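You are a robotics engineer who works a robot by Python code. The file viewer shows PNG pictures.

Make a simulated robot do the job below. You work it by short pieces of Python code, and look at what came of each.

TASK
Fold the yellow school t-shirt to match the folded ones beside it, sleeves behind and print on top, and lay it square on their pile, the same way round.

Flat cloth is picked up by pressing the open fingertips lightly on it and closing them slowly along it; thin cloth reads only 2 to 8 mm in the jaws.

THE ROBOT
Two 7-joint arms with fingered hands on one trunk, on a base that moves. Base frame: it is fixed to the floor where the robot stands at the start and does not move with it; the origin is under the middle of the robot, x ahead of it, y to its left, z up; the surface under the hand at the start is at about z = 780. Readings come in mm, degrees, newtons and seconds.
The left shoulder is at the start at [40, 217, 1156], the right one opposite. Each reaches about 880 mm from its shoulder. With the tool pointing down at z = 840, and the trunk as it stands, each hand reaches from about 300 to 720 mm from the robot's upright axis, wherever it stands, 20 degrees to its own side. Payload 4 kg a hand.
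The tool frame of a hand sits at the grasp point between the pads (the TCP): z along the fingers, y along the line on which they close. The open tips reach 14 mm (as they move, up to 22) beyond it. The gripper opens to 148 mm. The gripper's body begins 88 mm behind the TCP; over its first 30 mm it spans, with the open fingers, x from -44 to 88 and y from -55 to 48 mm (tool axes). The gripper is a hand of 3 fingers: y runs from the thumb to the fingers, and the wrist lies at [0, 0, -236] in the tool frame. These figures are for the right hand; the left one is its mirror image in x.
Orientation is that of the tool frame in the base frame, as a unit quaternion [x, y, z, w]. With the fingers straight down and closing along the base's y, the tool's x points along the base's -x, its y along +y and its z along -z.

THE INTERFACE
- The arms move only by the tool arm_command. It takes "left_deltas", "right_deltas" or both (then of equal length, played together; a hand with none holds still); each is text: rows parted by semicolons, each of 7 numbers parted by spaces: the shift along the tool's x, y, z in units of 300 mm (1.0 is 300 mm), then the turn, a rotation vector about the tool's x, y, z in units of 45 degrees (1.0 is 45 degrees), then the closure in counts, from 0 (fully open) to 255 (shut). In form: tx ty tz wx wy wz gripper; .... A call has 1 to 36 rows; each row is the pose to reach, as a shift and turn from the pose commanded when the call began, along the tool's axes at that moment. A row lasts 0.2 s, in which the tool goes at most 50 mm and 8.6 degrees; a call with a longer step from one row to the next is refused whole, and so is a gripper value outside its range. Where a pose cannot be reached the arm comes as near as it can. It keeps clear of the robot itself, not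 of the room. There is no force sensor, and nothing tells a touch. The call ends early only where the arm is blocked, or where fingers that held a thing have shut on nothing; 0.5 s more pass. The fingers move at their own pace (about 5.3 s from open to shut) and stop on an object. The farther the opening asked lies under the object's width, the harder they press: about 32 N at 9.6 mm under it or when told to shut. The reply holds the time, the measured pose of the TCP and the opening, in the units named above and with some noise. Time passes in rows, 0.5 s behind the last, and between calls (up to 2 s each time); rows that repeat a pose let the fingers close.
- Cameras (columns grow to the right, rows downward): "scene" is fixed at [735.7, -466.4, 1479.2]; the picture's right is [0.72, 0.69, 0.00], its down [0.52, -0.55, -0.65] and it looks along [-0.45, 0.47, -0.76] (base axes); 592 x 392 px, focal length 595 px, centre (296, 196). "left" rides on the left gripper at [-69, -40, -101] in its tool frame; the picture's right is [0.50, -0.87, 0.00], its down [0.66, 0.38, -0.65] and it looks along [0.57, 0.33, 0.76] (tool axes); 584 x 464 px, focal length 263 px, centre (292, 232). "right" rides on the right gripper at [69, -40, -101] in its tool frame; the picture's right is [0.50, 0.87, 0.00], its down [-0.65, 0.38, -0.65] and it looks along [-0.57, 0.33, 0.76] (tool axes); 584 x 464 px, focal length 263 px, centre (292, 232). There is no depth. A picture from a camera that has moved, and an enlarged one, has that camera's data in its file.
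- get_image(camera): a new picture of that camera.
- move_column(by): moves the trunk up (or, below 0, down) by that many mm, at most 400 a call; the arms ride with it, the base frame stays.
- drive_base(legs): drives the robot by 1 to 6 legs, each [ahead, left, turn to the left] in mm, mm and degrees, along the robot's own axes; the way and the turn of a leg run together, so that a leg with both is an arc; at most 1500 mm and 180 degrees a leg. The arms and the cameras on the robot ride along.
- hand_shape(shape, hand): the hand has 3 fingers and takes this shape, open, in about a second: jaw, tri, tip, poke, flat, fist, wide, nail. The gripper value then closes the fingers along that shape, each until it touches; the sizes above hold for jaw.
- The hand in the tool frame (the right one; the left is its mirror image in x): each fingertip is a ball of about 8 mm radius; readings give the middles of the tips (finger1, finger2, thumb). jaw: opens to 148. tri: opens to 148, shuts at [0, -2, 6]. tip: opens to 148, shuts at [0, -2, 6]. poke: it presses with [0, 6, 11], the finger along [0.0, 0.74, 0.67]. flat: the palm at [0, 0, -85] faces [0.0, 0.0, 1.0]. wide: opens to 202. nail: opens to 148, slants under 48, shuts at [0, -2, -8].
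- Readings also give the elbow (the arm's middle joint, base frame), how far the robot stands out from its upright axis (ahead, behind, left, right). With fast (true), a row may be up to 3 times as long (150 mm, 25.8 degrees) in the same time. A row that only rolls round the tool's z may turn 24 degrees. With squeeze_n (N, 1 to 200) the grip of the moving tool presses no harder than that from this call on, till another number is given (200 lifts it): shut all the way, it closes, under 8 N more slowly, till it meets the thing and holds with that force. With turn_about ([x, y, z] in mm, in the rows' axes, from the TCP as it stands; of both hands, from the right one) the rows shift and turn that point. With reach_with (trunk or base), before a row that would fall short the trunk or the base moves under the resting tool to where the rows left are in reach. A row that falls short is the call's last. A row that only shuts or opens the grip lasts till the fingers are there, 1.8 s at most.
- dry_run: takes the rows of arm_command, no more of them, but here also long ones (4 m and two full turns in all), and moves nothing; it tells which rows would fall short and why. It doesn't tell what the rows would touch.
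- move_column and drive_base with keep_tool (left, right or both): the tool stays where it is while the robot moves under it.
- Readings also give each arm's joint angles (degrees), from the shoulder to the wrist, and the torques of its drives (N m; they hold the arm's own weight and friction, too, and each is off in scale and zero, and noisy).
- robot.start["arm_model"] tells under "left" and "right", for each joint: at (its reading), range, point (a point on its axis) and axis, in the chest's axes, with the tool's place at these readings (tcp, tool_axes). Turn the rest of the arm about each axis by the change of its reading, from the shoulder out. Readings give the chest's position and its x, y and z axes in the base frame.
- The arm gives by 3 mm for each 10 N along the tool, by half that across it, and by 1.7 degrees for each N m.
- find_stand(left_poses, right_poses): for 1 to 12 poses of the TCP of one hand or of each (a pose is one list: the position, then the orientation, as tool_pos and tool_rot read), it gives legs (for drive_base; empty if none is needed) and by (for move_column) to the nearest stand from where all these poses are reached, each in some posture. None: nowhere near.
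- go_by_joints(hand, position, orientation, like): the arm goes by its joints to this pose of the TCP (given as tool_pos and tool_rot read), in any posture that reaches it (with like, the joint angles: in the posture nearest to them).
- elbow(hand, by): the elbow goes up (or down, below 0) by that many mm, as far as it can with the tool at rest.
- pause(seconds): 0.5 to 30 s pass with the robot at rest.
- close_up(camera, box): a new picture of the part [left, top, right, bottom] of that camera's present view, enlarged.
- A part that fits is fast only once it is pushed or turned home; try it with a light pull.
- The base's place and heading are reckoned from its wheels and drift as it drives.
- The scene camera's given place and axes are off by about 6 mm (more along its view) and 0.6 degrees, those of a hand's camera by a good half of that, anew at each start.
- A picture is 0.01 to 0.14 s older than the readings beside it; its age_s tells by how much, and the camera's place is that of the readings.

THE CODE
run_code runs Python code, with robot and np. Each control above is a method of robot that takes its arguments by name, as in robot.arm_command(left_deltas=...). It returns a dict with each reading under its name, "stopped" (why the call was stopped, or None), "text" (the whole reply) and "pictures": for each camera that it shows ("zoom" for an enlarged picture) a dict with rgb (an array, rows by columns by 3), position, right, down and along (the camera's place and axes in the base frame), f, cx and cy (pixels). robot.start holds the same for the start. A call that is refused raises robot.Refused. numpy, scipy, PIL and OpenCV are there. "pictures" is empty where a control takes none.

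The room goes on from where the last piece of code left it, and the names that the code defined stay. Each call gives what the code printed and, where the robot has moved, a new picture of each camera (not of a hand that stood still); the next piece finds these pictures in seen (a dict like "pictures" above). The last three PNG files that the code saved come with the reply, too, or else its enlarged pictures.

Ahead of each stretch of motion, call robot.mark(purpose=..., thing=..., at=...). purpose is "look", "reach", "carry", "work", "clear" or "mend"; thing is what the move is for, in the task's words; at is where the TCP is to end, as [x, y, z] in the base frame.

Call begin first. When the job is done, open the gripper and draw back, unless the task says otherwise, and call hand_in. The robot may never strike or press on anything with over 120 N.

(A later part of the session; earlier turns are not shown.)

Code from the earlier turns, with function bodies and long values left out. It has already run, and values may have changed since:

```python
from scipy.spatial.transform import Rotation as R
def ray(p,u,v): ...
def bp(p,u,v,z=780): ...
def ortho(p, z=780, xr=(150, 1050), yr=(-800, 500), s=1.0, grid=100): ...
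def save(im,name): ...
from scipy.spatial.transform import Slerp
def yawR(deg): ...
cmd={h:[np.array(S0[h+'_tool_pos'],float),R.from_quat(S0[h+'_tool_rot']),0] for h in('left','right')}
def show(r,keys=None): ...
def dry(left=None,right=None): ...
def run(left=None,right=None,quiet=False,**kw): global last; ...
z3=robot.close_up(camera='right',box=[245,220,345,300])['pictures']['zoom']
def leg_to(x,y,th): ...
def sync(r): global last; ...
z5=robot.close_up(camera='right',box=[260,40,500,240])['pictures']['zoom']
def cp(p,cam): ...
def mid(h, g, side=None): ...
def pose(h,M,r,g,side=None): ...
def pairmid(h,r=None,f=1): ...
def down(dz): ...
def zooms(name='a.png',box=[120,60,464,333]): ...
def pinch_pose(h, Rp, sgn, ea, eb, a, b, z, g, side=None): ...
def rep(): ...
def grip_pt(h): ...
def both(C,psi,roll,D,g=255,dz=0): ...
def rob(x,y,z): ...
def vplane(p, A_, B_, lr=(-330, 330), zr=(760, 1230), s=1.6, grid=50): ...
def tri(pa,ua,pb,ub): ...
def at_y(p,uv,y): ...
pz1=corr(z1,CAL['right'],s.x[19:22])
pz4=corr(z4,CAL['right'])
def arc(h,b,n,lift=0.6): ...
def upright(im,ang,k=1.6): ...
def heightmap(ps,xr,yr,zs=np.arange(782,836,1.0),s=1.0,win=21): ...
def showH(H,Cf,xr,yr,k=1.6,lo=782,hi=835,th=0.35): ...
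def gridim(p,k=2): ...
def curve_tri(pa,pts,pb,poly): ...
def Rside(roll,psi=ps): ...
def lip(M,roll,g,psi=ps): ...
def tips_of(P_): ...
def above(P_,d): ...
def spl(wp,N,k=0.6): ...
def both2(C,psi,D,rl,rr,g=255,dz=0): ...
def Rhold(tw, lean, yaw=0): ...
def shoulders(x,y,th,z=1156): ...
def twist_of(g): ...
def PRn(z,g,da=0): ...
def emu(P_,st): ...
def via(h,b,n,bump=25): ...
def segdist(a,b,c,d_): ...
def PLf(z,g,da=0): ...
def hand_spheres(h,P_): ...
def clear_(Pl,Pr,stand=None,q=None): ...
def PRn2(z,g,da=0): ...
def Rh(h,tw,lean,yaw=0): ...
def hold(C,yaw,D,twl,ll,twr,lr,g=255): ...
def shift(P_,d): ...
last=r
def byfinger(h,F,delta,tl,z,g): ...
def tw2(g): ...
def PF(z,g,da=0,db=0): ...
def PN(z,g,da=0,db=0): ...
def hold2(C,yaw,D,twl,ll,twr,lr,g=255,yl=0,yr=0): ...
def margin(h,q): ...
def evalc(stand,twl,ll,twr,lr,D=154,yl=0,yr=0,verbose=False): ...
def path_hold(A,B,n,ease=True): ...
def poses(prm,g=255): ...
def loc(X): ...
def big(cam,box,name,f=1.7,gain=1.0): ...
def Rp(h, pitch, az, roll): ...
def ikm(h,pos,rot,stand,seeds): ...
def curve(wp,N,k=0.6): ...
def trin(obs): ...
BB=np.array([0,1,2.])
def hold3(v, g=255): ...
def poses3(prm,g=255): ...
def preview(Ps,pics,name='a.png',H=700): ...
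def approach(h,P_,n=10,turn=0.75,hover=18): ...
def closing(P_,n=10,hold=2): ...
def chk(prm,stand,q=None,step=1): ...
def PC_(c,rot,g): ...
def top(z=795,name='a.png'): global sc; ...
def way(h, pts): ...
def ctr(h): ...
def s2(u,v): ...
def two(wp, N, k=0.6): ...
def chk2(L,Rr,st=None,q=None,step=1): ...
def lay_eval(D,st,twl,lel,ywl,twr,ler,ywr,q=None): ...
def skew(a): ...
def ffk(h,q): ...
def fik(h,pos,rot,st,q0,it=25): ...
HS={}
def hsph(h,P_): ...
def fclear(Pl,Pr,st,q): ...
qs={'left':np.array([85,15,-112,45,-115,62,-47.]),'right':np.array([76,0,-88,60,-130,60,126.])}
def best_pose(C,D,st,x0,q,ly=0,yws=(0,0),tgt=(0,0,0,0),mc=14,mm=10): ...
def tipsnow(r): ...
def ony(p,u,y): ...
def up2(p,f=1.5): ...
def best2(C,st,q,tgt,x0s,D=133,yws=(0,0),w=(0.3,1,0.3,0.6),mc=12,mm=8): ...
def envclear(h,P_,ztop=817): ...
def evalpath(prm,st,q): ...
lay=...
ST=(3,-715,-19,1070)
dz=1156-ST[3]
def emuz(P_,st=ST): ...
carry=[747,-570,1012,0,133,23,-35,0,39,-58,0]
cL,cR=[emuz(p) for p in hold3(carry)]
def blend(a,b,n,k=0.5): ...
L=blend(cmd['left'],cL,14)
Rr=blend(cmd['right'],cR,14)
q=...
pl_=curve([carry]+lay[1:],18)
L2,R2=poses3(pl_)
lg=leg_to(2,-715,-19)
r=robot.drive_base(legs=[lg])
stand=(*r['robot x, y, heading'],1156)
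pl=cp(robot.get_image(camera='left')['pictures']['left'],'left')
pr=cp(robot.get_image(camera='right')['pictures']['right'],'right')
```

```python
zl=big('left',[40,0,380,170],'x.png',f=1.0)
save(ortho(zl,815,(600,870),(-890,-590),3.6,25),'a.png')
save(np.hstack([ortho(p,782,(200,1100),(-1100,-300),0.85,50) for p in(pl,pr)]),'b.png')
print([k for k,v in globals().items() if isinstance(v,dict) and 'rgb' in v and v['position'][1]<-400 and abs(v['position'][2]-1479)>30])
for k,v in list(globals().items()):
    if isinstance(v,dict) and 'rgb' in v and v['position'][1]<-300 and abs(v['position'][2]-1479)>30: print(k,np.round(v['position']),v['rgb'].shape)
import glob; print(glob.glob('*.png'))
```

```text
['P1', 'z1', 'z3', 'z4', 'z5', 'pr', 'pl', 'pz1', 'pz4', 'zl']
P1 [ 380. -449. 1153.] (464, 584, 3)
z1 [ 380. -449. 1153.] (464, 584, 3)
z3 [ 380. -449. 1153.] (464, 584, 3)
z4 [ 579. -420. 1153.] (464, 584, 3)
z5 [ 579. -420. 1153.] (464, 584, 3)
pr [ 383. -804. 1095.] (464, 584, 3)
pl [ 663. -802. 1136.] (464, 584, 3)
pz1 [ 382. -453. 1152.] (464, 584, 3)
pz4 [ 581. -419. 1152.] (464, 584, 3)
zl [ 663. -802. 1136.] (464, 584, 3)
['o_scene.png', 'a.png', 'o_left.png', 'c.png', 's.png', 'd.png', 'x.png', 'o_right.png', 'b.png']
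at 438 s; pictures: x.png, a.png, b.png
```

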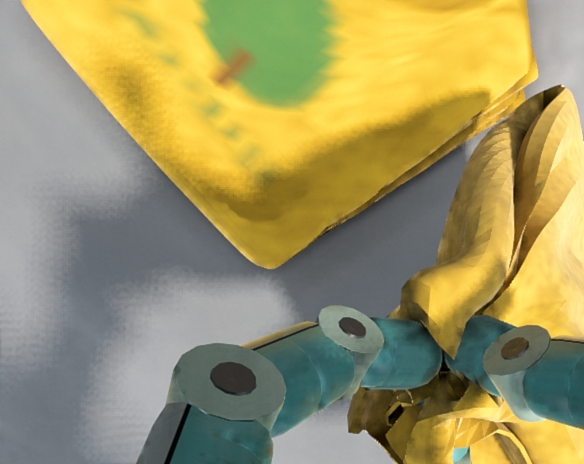

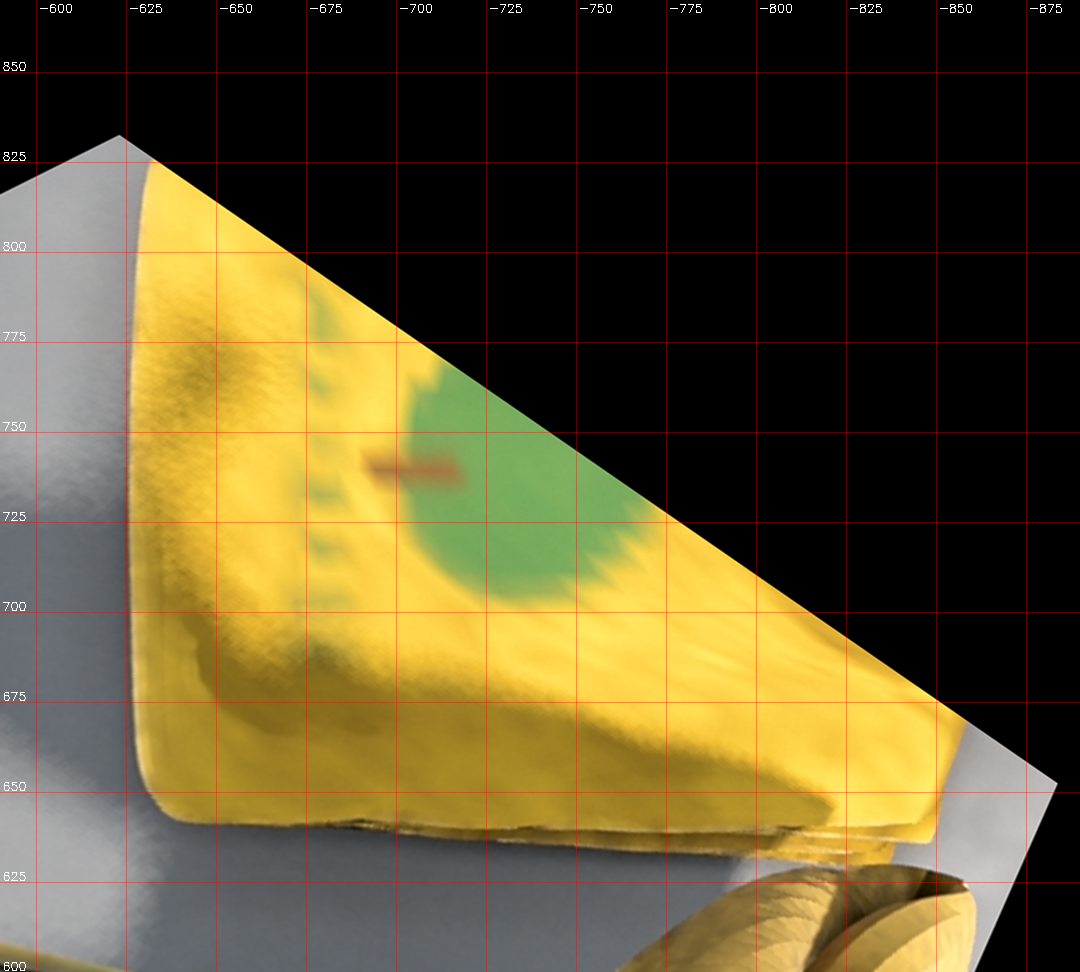

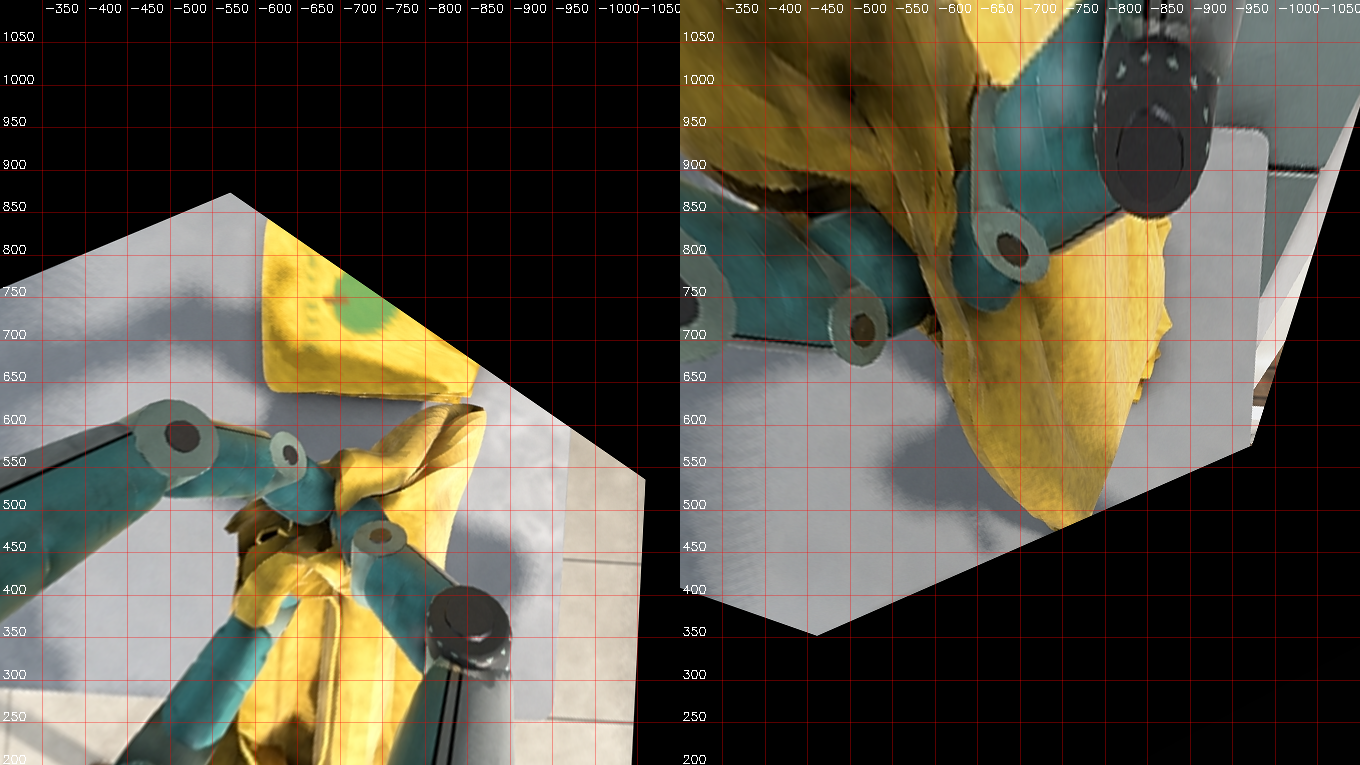

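```python
save(np.hstack([ortho(p,815,(600,890),(-890,-570),2.2,25) for p in(pz1,pz4)]),'a.png')
save(np.hstack([z3['rgb'],z5['rgb']]),'b.png')
zr=big('right',[110,80,200,220],'c.png',f=1.6)
```

```text
at 438 s; pictures: a.png, b.png, c.png
```

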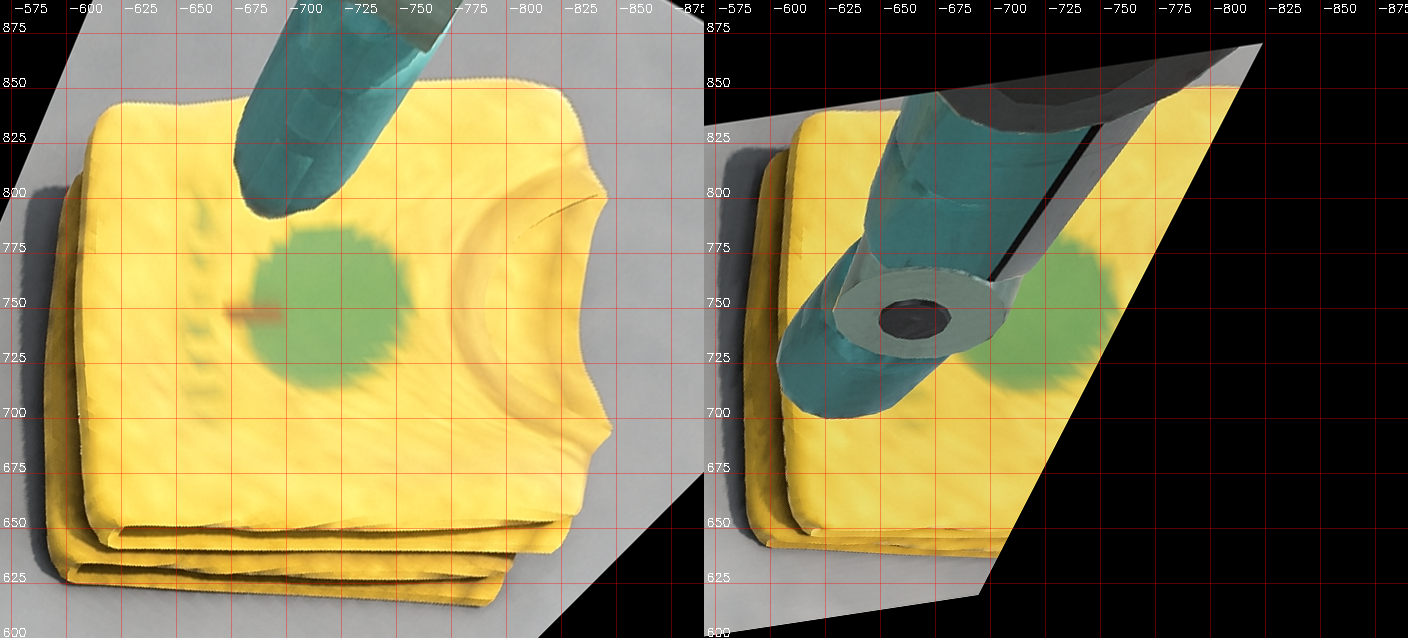

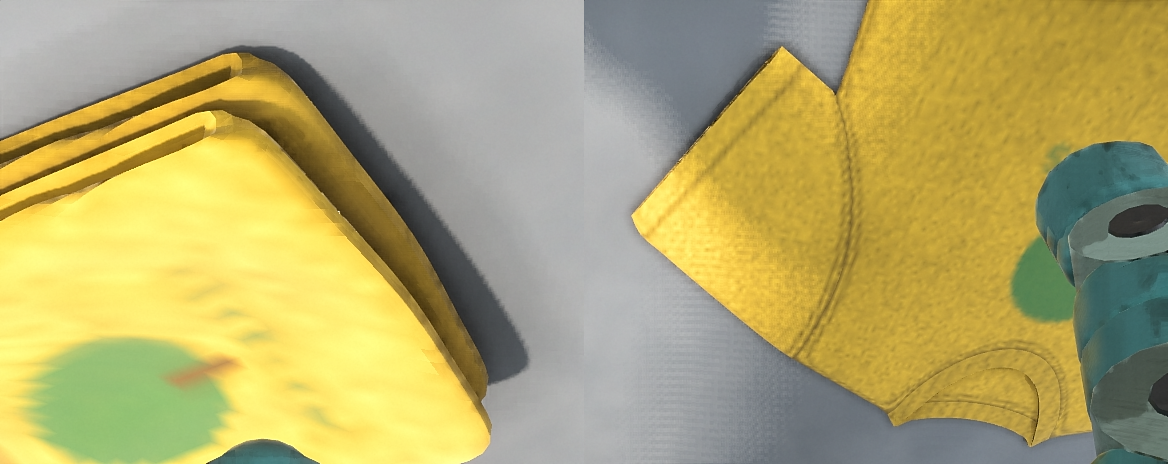

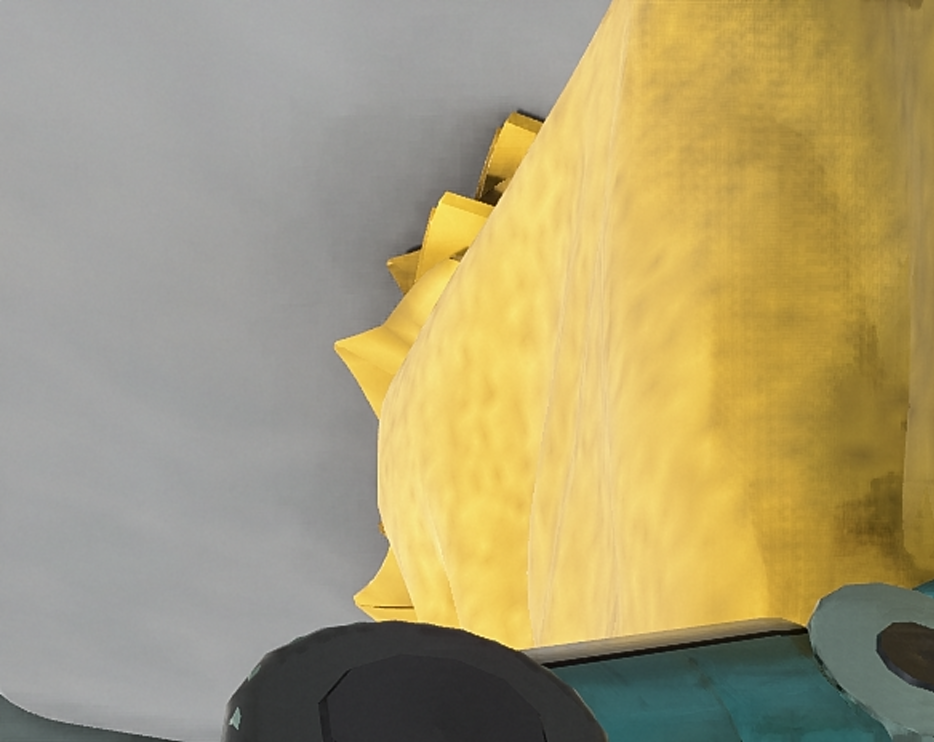

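```python
def envclear(h,P_,ztop=817):
    a,r_=hsph(h,P_); loc=HS[(h,int(P_[2]))][0]; m=loc[:,2]<-12
    a,r_=a[m],r_[m]
    dx=np.maximum(np.maximum(635-a[:,0],a[:,0]-840),0); dy=np.maximum(np.maximum(-870-a[:,1],a[:,1]+622),0); dz=np.maximum(a[:,2]-ztop,0)
    return round(float((np.sqrt(dx**2+dy**2+dz**2)-r_).min())),round(float((a[:,2]-782-r_).min()))
lay=[[742,-585,1000,-1.3,133,23,-35,0,38,-58,0],[741,-618,967,-1.3,133,25,-35,0,36,-54,0],[740,-668,955,-1.3,133,28,-31,0,37,-49,0],[739,-718,922,-1.3,133,31,-25,0,39,-43,0],[738,-760,878,-1.3,133,33,-19,0,42,-38,0],[738,-788,845,-1.3,133,35,-14,0,43,-33,0]]
for cz in(1156,1110,1070):
    print(cz); evalpath(lay,(9,-710.7,-20,cz),qs)
cL,cR=hold3(lay[0])
L=blend(cmd['left'],cL,14); Rr=blend(cmd['right'],cR,14)
L2,R2=poses3(curve(lay,18))
d=dry(L+L2,Rr+R2)
```

```text
1156
[ 742 -585 1000] [ 23 -35] [ 38 -58] clr 29 err 0 0 marg 12 9 env (173, 208) (145, 180) [ 104.   15. -135.   42. -119.   94.  -81.] [  71.  -14.  -68.   61. -132.   43.  149.]
[ 741 -618  967] [ 25 -35] [ 36 -54] clr 24 err 0 0 marg 12 12 env (140, 175) (117, 152) [ 101.   12. -135.   40. -120.   92.  -76.] [  70.  -11.  -70.   61. -127.   44.  142.]
[ 740 -668  955] [ 28 -31] [ 37 -49] clr 19 err 0 0 marg 15 18 env (130, 165) (110, 145) [  99.    8. -132.   39. -120.   89.  -71.] [  71.   -5.  -72.   66. -129.   47.  142.]
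[ 739 -718  922] [ 31 -25] [ 39 -43] clr 14 err 0 0 marg 19 24 env (99, 134) (82, 117) [  95.    5. -128.   36. -120.   83.  -64.] [  70.    1.  -75.   70. -133.   48.  142.]
[ 738 -760  878] [ 33 -19] [ 42 -38] clr 12 err 0 0 marg 22 24 env (57, 92) (42, 73) [  89.    1. -125.   29. -120.   76.  -59.] [  67.    4.  -78.   72. -140.   45.  144.]
[ 738 -788  845] [ 35 -14] [ 43 -33] clr 8 err 0 0 marg 21 21 env (24, 59) (14, 43) [  84.   -2. -122.   23. -120.   69.  -55.] [  65.    6.  -80.   71. -143.   44.  143.]
1110
[ 742 -585 1000] [ 23 -35] [ 38 -58] clr 29 err 0 0 marg 11 9 env (173, 208) (145, 180) [ 108.   14. -136.   39. -118.   98.  -86.] [  75.  -14.  -67.   62. -131.   47.  150.]
[ 741 -618  967] [ 25 -35] [ 36 -54] clr 24 err 0 0 marg 12 12 env (140, 175) (117, 152) [ 105.   11. -135.   40. -119.   95.  -80.] [  74.  -11.  -69.   63. -127.   48.  144.]
[ 740 -668  955] [ 28 -31] [ 37 -49] clr 19 err 0 0 marg 14 18 env (130, 165) (110, 145) [ 103.    8. -133.   38. -119.   92.  -75.] [  75.   -5.  -71.   68. -128.   51.  143.]
[ 739 -718  922] [ 31 -25] [ 39 -43] clr 14 err 0 0 marg 18 24 env (99, 134) (82, 117) [ 100.    6. -129.   38. -119.   86.  -67.] [  74.    1.  -74.   72. -132.   52.  143.]
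[ 738 -760  878] [ 33 -19] [ 42 -38] clr 12 err 0 0 marg 22 25 env (57, 92) (42, 73) [  94.    3. -125.   34. -119.   80.  -60.] [  71.    5.  -77.   75. -139.   50.  145.]
[ 738 -788  845] [ 35 -14] [ 43 -33] clr 8 err 0 0 marg 24 22 env (24, 59) (14, 43) [  90.    1. -123.   32. -120.   73.  -54.] [  70.    7.  -80.   75. -142.   49.  144.]
1070
[ 742 -585 1000] [ 23 -35] [ 38 -58] clr 29 err 0 0 marg 10 8 env (173, 208) (145, 180) [ 111.   12. -137.   35. -117.  101.  -93.] [  80.  -15.  -66.   62. -130.   50.  151.]
[ 741 -618  967] [ 25 -35] [ 36 -54] clr 24 err 0 0 marg 11 12 env (140, 175) (117, 152) [ 108.   10. -136.   37. -118.   98.  -85.] [  78.  -11.  -67.   63. -126.   52.  144.]
[ 740 -668  955] [ 28 -31] [ 37 -49] clr 19 err 0 0 marg 14 18 env (130, 165) (110, 145) [ 106.    7. -133.   36. -117.   95.  -80.] [  79.   -5.  -70.   68. -127.   55.  143.]
[ 739 -718  922] [ 31 -25] [ 39 -43] clr 14 err 0 0 marg 18 24 env (99, 134) (82, 117) [ 103.    5. -129.   37. -117.   89.  -71.] [  78.    1.  -73.   73. -131.   56.  143.]
[ 738 -760  878] [ 33 -19] [ 42 -38] clr 12 err 0 0 marg 21 27 env (57, 92) (42, 73) [  98.    3. -126.   35. -117.   82.  -63.] [  75.    6.  -76.   77. -137.   54.  145.]
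[ 738 -788  845] [ 35 -14] [ 43 -33] clr 8 err 0 0 marg 23 23 env (24, 59) (14, 43) [  95.    2. -124.   35. -118.   76.  -55.] [  74.    8.  -79.   77. -141.   53.  144.]
every row is in reach
left fingertips at the last pose, as now bent (base frame): [[810.0, -788.0, 851.0], [796.0, -786.0, 842.0], [804.0, -801.0, 842.0]]
right fingertips at the last pose, as now bent (base frame): [[666.0, -780.0, 844.0], [680.0, -785.0, 854.0], [672.0, -797.0, 837.0]]
at 438 s; pictures: scene
```

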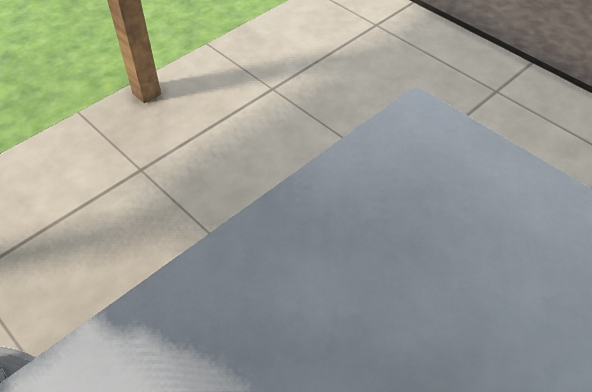

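```python
lay[0][2]=1005
cL,cR=hold3(lay[0])
L=blend(cmd['left'],cL,15); Rr=blend(cmd['right'],cR,15)
robot.mark(purpose='carry',thing='folded yellow t-shirt',at=[742,-585,1005])
r=run(L,Rr); tipsnow(r)
```

```text
time_s 442.4
left_tool_pos [807.4, -588.1, 1006.4]
left_tool_rot [0.059, 0.934, 0.297, 0.191]
left_gripper_width 20.1
left_joint angles [105.0, 16.9, -130.0, 43.8, -125.7, 98.2, -81.3]
right_tool_pos [674.3, -585.3, 1005.7]
right_tool_rot [0.158, 0.827, 0.458, 0.285]
right_gripper_width 21.3
right_joint angles [69.2, -15.6, -63.3, 61.6, -136.6, 47.7, 145.9]
chest position [14.3, -711.3, 1155.1]
left [ 807.7 -588.4 1005.9] [[815.3, -586.7, 1009.3], [799.4, -581.4, 1004.2], [808.1, -596.5, 998.8]] [[-7.9, 2.8, 1.7], [9.6, 4.2, 2.1], [-0.1, -11.2, 1.5]] [33.05, -0.92, 1.64, -1.82, -0.68, -0.59, 0.18]
right [ 674.3 -585.4 1005. ] [[669.5, -577.8, 1006.6], [684.0, -584.0, 1013.9], [676.2, -590.5, 994.4]] [[7.4, 4.8, 1.7], [-9.6, 7.6, 3.4], [-0.5, -12.3, 2.4]] [18.54, -2.34, 5.06, 4.49, 0.07, -0.67, -0.03]
at 442 s; pictures: scene, right, left
```

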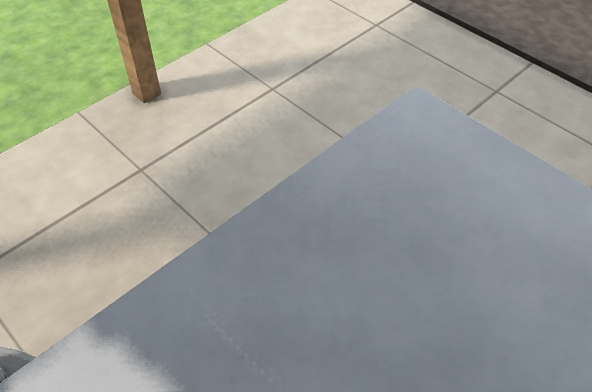

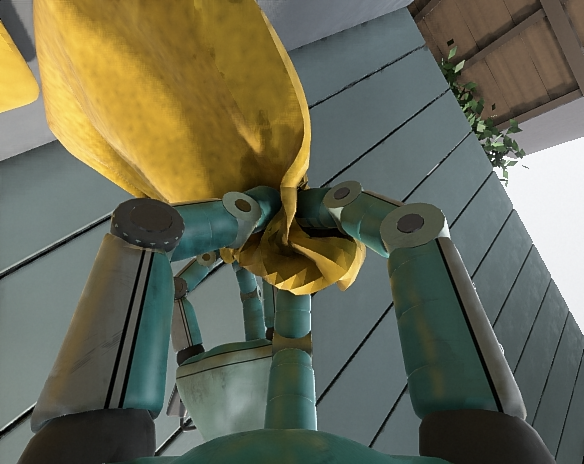

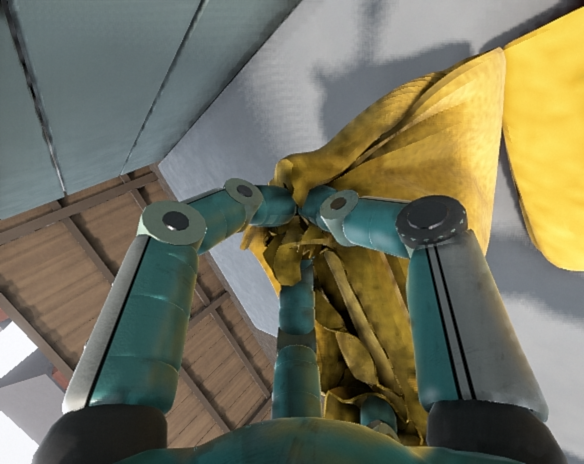

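```python
pl=cp(robot.get_image(camera='left')['pictures']['left'],'left'); pr=cp(robot.get_image(camera='right')['pictures']['right'],'right')
zl=big('left',[404,0,584,290],'a.png',f=1.9,gain=0.9)
zr=big('right',[0,0,200,220],'b.png',f=1.7,gain=1.0)
print(pl['position'].round(),pr['position'].round())
print('tip',trin([(pl,(502,49)),(pr,(48,122))]),'pile corner',trin([(pl,(506,50)),(pr,(37,97))]))
for zz in(835,845,855): print(zz,[bp(pl,*u,zz).round().tolist() for u in[(502,49),(501,130),(488,250)]])
save(ortho(pl,812,(600,890),(-760,-500),3,25),'c.png')
```

```text
[ 829. -688. 1082.] [ 560. -637.  993.]
tip (array([ 828.9, -645.3,  837.6]), [0.1, 0.1]) pile corner (array([ 827.2, -641.7,  817.2]), [1.9, 1.9])
835 [[829.0, -645.0, 835.0], [778.0, -633.0, 835.0], [676.0, -599.0, 835.0]]
845 [[829.0, -647.0, 845.0], [780.0, -635.0, 845.0], [682.0, -603.0, 845.0]]
855 [[829.0, -648.0, 855.0], [782.0, -637.0, 855.0], [688.0, -606.0, 855.0]]
at 443 s; pictures: a.png, b.png, c.png
```

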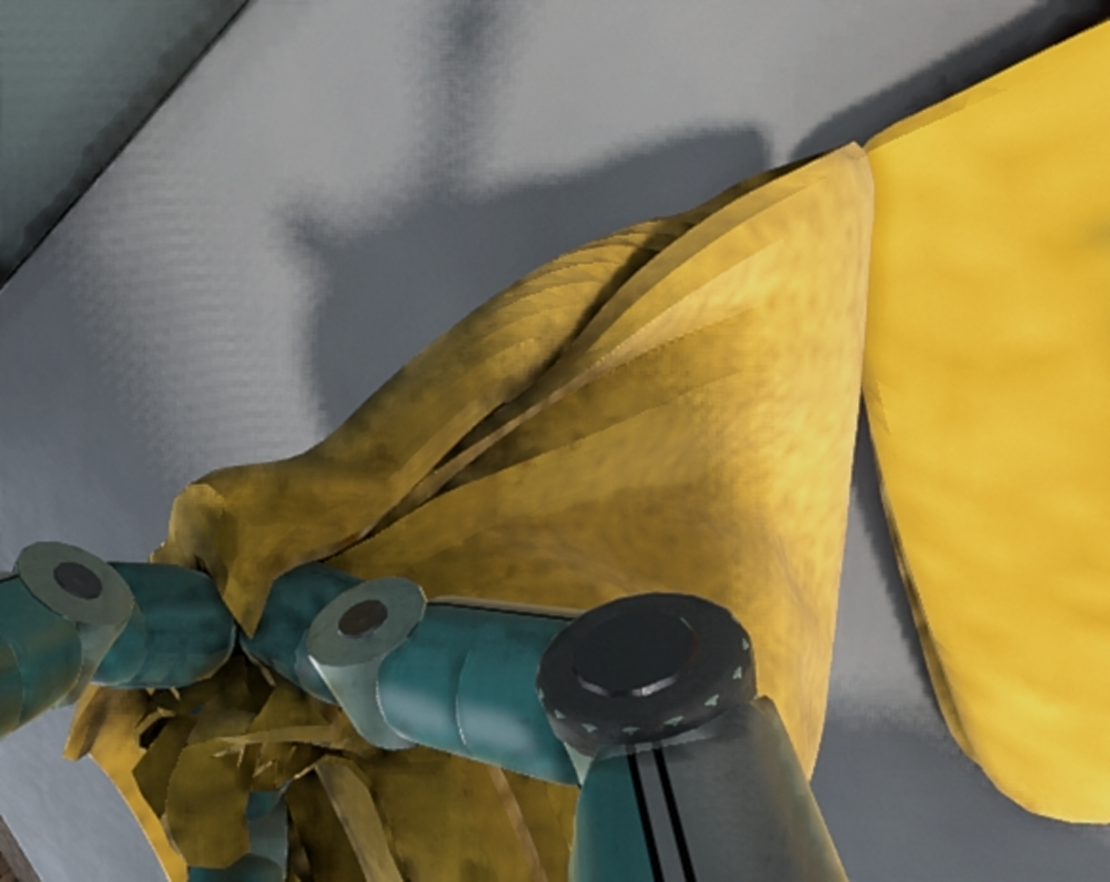

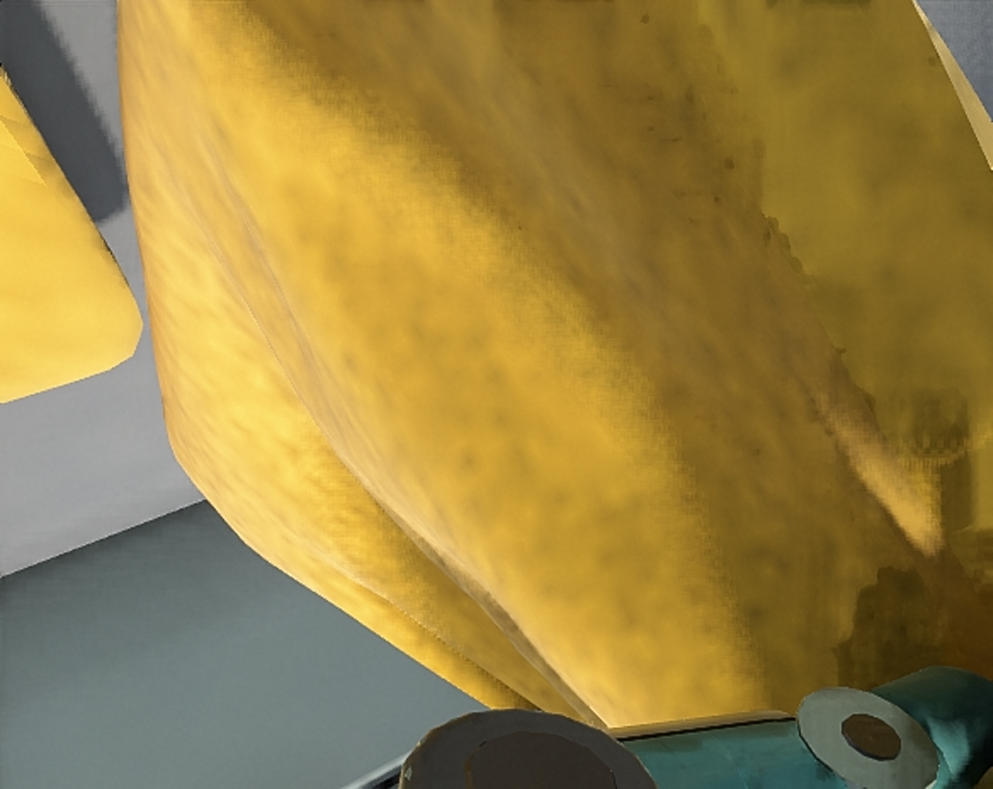

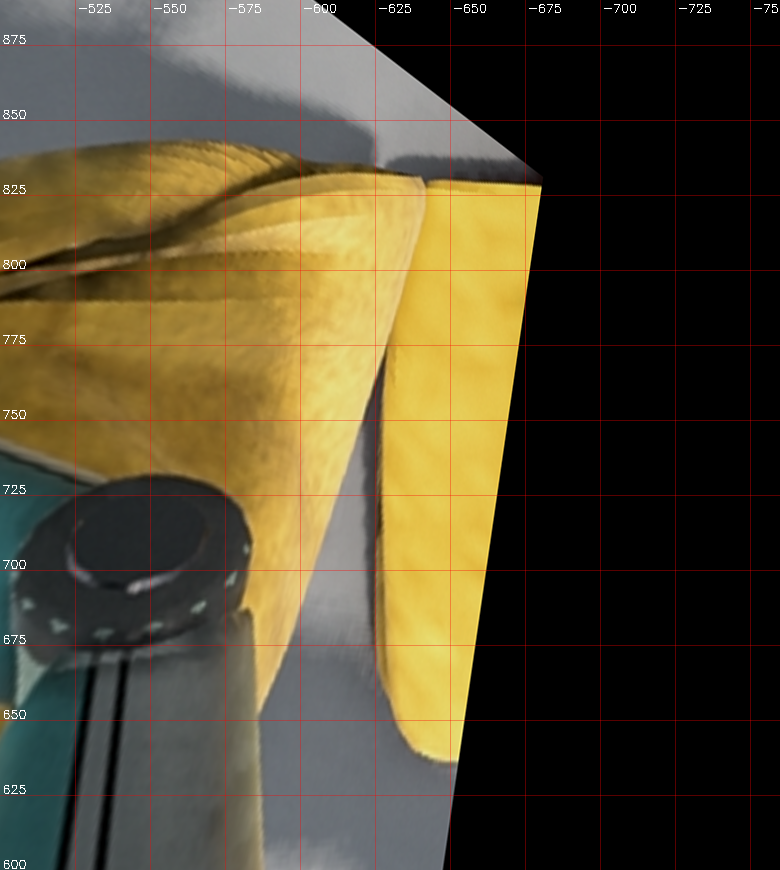

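```python
def plane(p,u1,u2):
    n=np.cross(ray(p,*u1),ray(p,*u2)); n/=np.linalg.norm(n); return n,n@np.array(p['position'])
n1,d1=plane(zl,(873,190),(825,700)); n2,d2=plane(zr,(168,430),(120,90))
for x in(829,780,730,680,640):
    yz=np.linalg.solve([n1[1:],n2[1:]],[d1-n1[0]*x,d2-n2[0]*x]); print(x,yz.round())
print(np.degrees(np.arccos(abs(n1@n2))))
n1,d1=plane(zl,(860,410),(825,700)); n2,d2=plane(zr,(128,170),(119,10))
for x in(780,730,680,640):
    yz=np.linalg.solve([n1[1:],n2[1:]],[d1-n1[0]*x,d2-n2[0]*x]); print(x,yz.round())
```

```text
829 [-650.  845.]
780 [-634.  847.]
730 [-619.  849.]
680 [-603.  851.]
640 [-591.  853.]
17.273355147799506
780 [-635.  844.]
730 [-620.  851.]
680 [-604.  858.]
640 [-591.  864.]
at 443 s; pictures: none, as the robot has not moved
```

```python
def hb(c,tw,le,yw=0,g=255):
    r_=R.from_euler('x',-le,degrees=True)*R.from_euler('y',-tw,degrees=True)*yawR(yw); return [np.array(c,float)-r_.apply(BB),r_,g]
def twob(wp,N,k=0.6):
    # rows: left bite xyz,twist,lean,yaw,g, right bite xyz,twist,lean,yaw,g
    wp=np.array(wp,float); mid=(wp[:,:3]+wp[:,7:10])/2
    c=curve(np.c_[mid,wp],N,k)[:,3:]
    return [hb(v[:3],*v[3:7]) for v in c],[hb(v[7:10],*v[10:14]) for v in c]
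def ev(L,Rr,step=2,st=None):
    q={'left':np.array(last['left_joint angles']),'right':np.array(last['right_joint angles'])}; st=st or stand
    for i,(a,b) in enumerate(zip(L,Rr)):
        c,o=fclear(a,b,st,q); q={'left':o['left'],'right':o['right']}
        if i%step==0 or i==len(L)-1: print(i,a[0].round(),b[0].round(),'D',round(np.linalg.norm(a[0]+a[1].apply(BB)-b[0]-b[1].apply(BB))),'clr',round(c),'err',round(o['lefte']),round(o['righte']),'marg',round(margin('left',o['left']).min()),round(margin('right',o['right']).min()),'env',envclear('left',a),envclear('right',b))
    return q
def bite(h): return cmd[h][0]+cmd[h][1].apply(BB)
wp=[[*bite('left'),23,-35,0,255,*bite('right'),38,-58,0,255],
    [805,-580,998,24,-35,0,255, 677,-615,996,38,-56,0,255],
    [803,-580,982,25,-35,0,255, 679,-628,975,37,-54,0,255],
    [804,-612,972,26,-34,0,255, 677,-650,962,37,-52,0,255],
    [806,-672,964,29,-29,0,255, 674,-682,950,37,-48,0,255]]
L,Rr=twob(wp,13,k=0.7); q=ev(L,Rr); d=dry(L,Rr)
```

```text
0 [ 806. -584. 1003.] [ 675. -602. 1002.] D 132 clr 23 err 0 0 marg 17 10 env (176, 211) (148, 183)
2 [ 803. -582.  993.] [ 677. -623.  989.] D 133 clr 18 err 0 0 marg 17 12 env (166, 200) (137, 172)
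4 [ 802. -584.  980.] [ 678. -634.  972.] D 134 clr 17 err 0 0 marg 18 13 env (153, 187) (121, 156)
6 [ 803. -610.  974.] [ 676. -649.  963.] D 133 clr 18 err 0 0 marg 18 15 env (146, 181) (114, 149)
8 [ 804. -633.  969.] [ 675. -663.  957.] D 133 clr 18 err 0 0 marg 20 17 env (142, 177) (110, 145)
10 [ 804. -655.  966.] [ 674. -675.  953.] D 133 clr 19 err 0 0 marg 21 18 env (140, 175) (107, 142)
12 [ 805. -674.  965.] [ 673. -684.  950.] D 133 clr 19 err 0 0 marg 22 19 env (140, 175) (106, 141)
every row is in reach
left fingertips at the last pose, as now bent (base frame): [[812.0, -671.0, 969.0], [798.0, -667.0, 962.0], [805.0, -682.0, 959.0]]
right fingertips at the last pose, as now bent (base frame): [[667.0, -675.0, 950.0], [682.0, -681.0, 959.0], [674.0, -690.0, 941.0]]
at 443 s; pictures: scene
```

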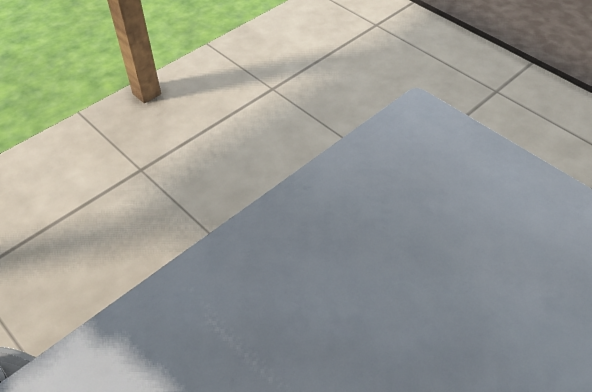

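```python
wp=[[*bite('left'),23,-35,0,255,*bite('right'),38,-58,0,255],
    [805,-578,997,24,-35,0,255, 677,-615,996,38,-56,0,255],
    [803,-577,975,25,-35,0,255, 680,-628,972,37,-54,0,255],
    [804,-610,967,26,-34,0,255, 678,-650,960,37,-52,0,255],
    [806,-672,960,29,-29,0,255, 674,-682,947,37,-48,0,255]]
L,Rr=twob(wp,13,k=0.7)
robot.mark(purpose='carry',thing='folded yellow t-shirt',at=[740,-677,954])
r=run(L,Rr); tipsnow(r)
pl=cp(robot.get_image(camera='left')['pictures']['left'],'left'); pr=cp(robot.get_image(camera='right')['pictures']['right'],'right')
zl=big('left',[284,0,584,330],'a.png',f=1.9,gain=0.9)
zr=big('right',[0,0,330,260],'b.png',f=1.7,gain=1.0)
```

```text
time_s 446.4
left_tool_pos [804.6, -672.6, 961.0]
left_tool_rot [0.062, 0.938, 0.242, 0.241]
left_gripper_width 20.1
left_joint angles [99.6, 12.7, -123.1, 45.0, -129.6, 92.5, -69.1]
right_tool_pos [672.1, -683.6, 947.8]
right_tool_rot [0.128, 0.867, 0.386, 0.288]
right_gripper_width 21.3
right_joint angles [68.9, -3.9, -68.4, 67.7, -131.9, 51.2, 137.4]
chest position [14.2, -711.9, 1155.3]
left [ 805.  -673.7  961. ] [[812.3, -671.3, 964.4], [797.2, -665.8, 957.4], [805.4, -681.8, 954.5]] [[-7.9, 2.8, 1.7], [9.6, 4.2, 2.1], [-0.1, -11.2, 1.5]] [32.33, -0.85, 2.14, -1.67, -0.7, -0.63, 0.09]
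right [ 672.8 -683.9  947.3] [[667.2, -676.1, 947.5], [681.8, -680.8, 955.5], [673.9, -690.6, 937.6]] [[7.4, 4.8, 1.7], [-9.6, 7.6, 3.4], [-0.5, -12.3, 2.4]] [19.12, -1.41, 5.44, 3.31, 0.09, -0.56, -0.03]
at 446 s; pictures: scene, right, left, a.png, b.png
```

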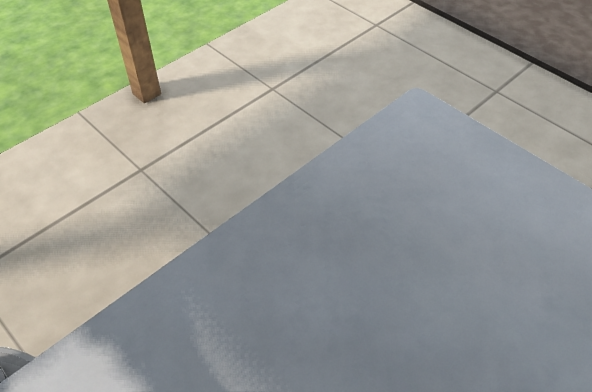

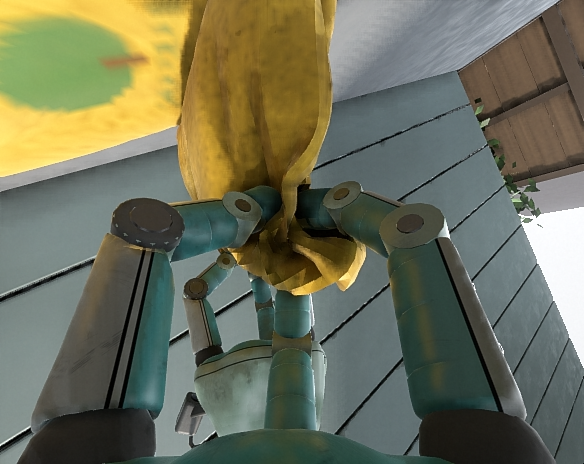

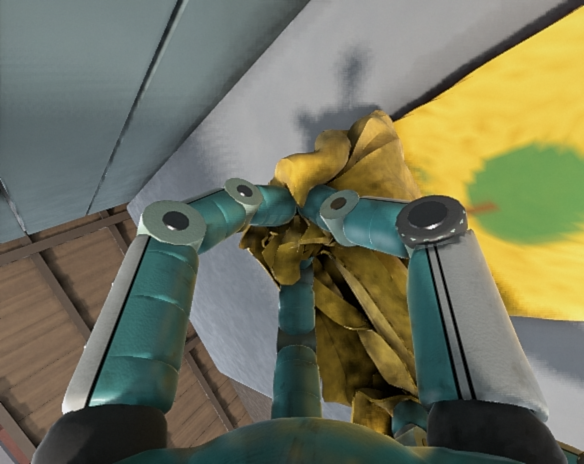

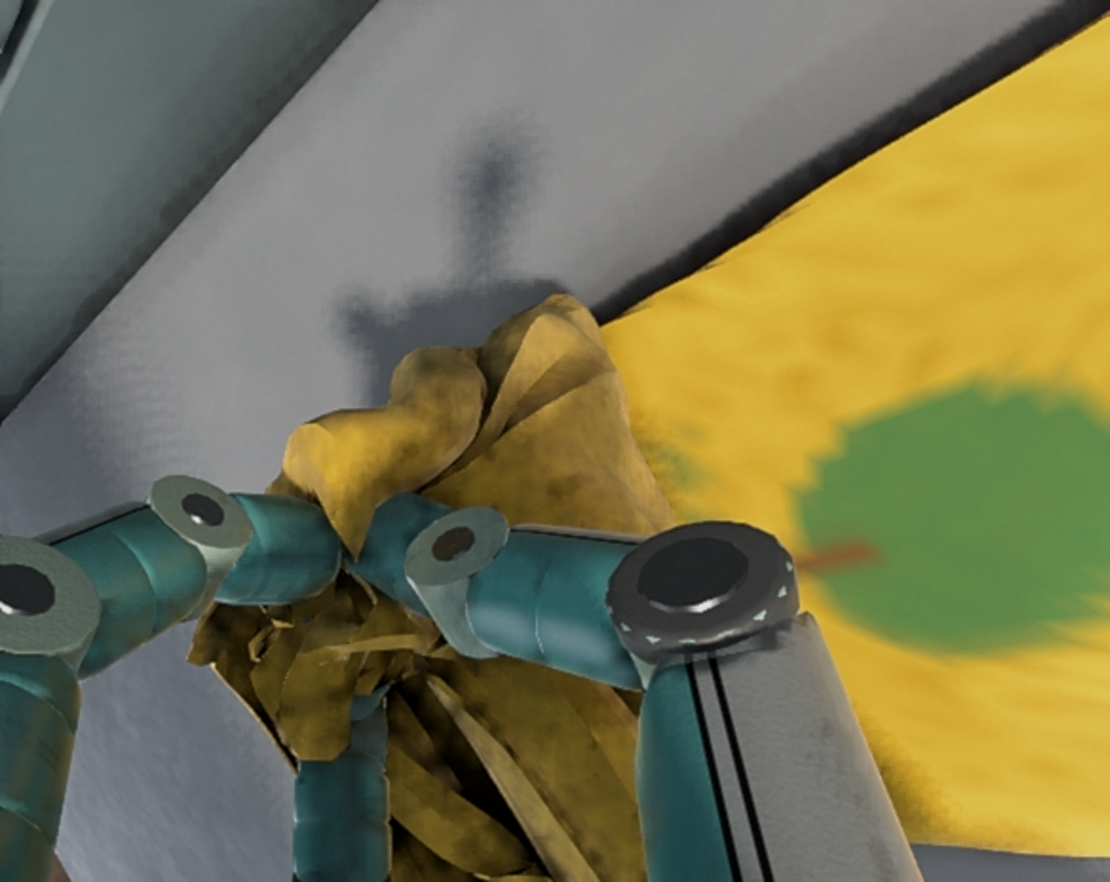

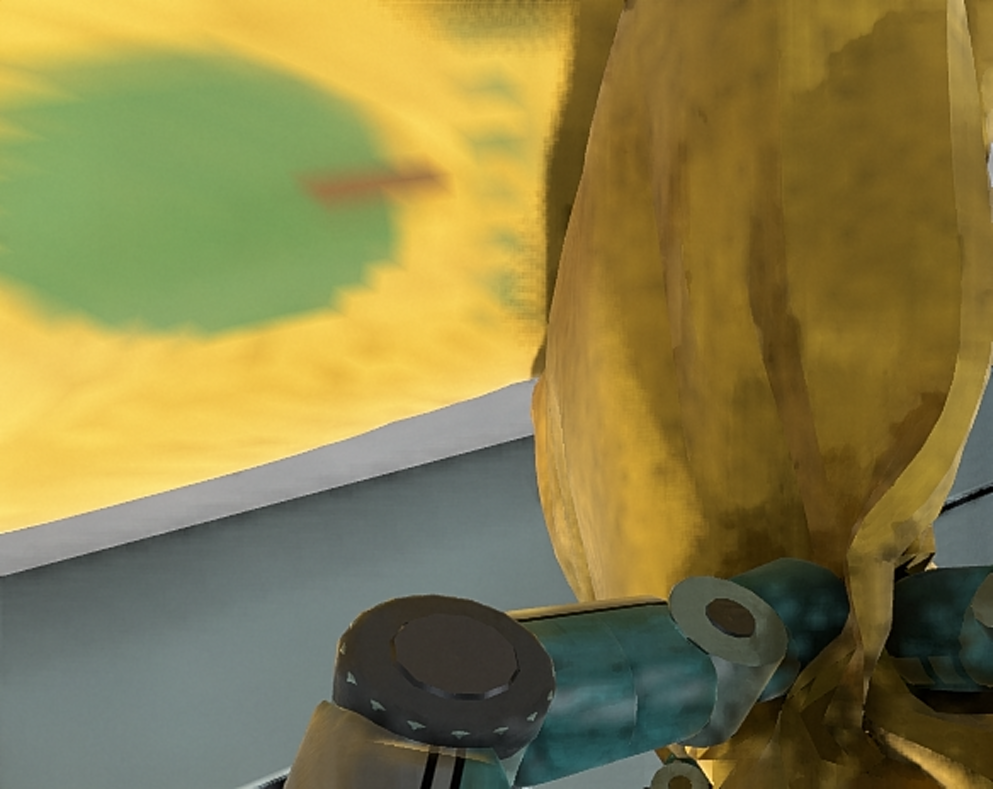

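```python
print([bp(zl,565,295,zz).round().tolist() for zz in(820,835,850)], trin([(zl,(600,345)),(zr,(535,400))]))
wp=[[*bite('left'),29,-29,0,255,*bite('right'),37,-48,0,255],
    [805,-725,936,32,-23,0,255, 672,-722,920,39,-43,0,255],
    [804,-770,897,34,-16,0,255, 672,-759,883,42,-38,0,255],
    [803,-792,868,36,-12,0,255, 672,-776,860,43,-35,0,255]]
L,Rr=twob(wp,10,k=0.7); q=ev(L,Rr,3); d=dry(L,Rr)
if 'every row' in d['text']:
    robot.mark(purpose='carry',thing='folded yellow t-shirt',at=[738,-784,865])
    r=run(L,Rr); tipsnow(r)
    pl=cp(robot.get_image(camera='left')['pictures']['left'],'left'); pr=cp(robot.get_image(camera='right')['pictures']['right'],'right')
    save(up2(pl,2),'a.png'); save(up2(pr,2),'b.png')
```

```text
[[842.0, -671.0, 820.0], [840.0, -678.0, 835.0], [838.0, -684.0, 850.0]] (array([ 823. , -678.3,  828.5]), [0.2, 0.2])
0 [ 805. -685.  957.] [ 672. -692.  942.] D 133 clr 19 err 0 0 marg 25 20 env (132, 167) (99, 134)
3 [ 804. -728.  937.] [ 671. -725.  920.] D 134 clr 19 err 0 0 marg 28 24 env (113, 148) (80, 115)
6 [ 803. -767.  903.] [ 671. -757.  888.] D 133 clr 18 err 0 0 marg 28 23 env (81, 116) (51, 82)
9 [ 802. -793.  869.] [ 671. -778.  861.] D 132 clr 12 err 0 0 marg 27 20 env (46, 81) (27, 56)
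every row is in reach
left fingertips at the last pose, as now bent (base frame): [[809.0, -790.0, 874.0], [795.0, -787.0, 864.0], [803.0, -803.0, 866.0]]
right fingertips at the last pose, as now bent (base frame): [[666.0, -769.0, 858.0], [680.0, -773.0, 869.0], [672.0, -786.0, 853.0]]
time_s 449.7
left_tool_pos [801.4, -792.7, 869.5]
left_tool_rot [0.031, 0.946, 0.1, 0.308]
left_gripper_width 19.8
left_joint angles [87.9, 5.4, -114.3, 38.5, -131.9, 74.0, -48.0]
right_tool_pos [670.6, -777.3, 861.2]
right_tool_rot [0.111, 0.886, 0.282, 0.35]
right_gripper_width 20.9
right_joint angles [63.0, 4.6, -72.7, 72.2, -145.7, 49.1, 138.6]
chest position [13.7, -712.6, 1155.3]
left [ 801.8 -793.3  869.4] [[808.8, -790.6, 873.3], [794.9, -787.5, 864.0], [802.4, -803.4, 866.0]] [[-7.9, 2.8, 1.7], [9.0, 4.0, 1.4], [-0.1, -11.2, 1.5]] [33.32, -0.2, 1.87, -0.81, -0.58, -0.61, 0.13]
right [ 670.6 -777.7  860.6] [[667.0, -769.4, 859.3], [680.9, -774.0, 870.3], [672.6, -786.5, 852.9]] [[6.8, 5.3, 2.0], [-11.3, 8.0, 3.0], [-0.5, -12.3, 2.4]] [18.76, -1.44, 5.84, 3.1, 0.0, -0.61, -0.08]
at 450 s; pictures: scene, right, left, a.png, b.png
```

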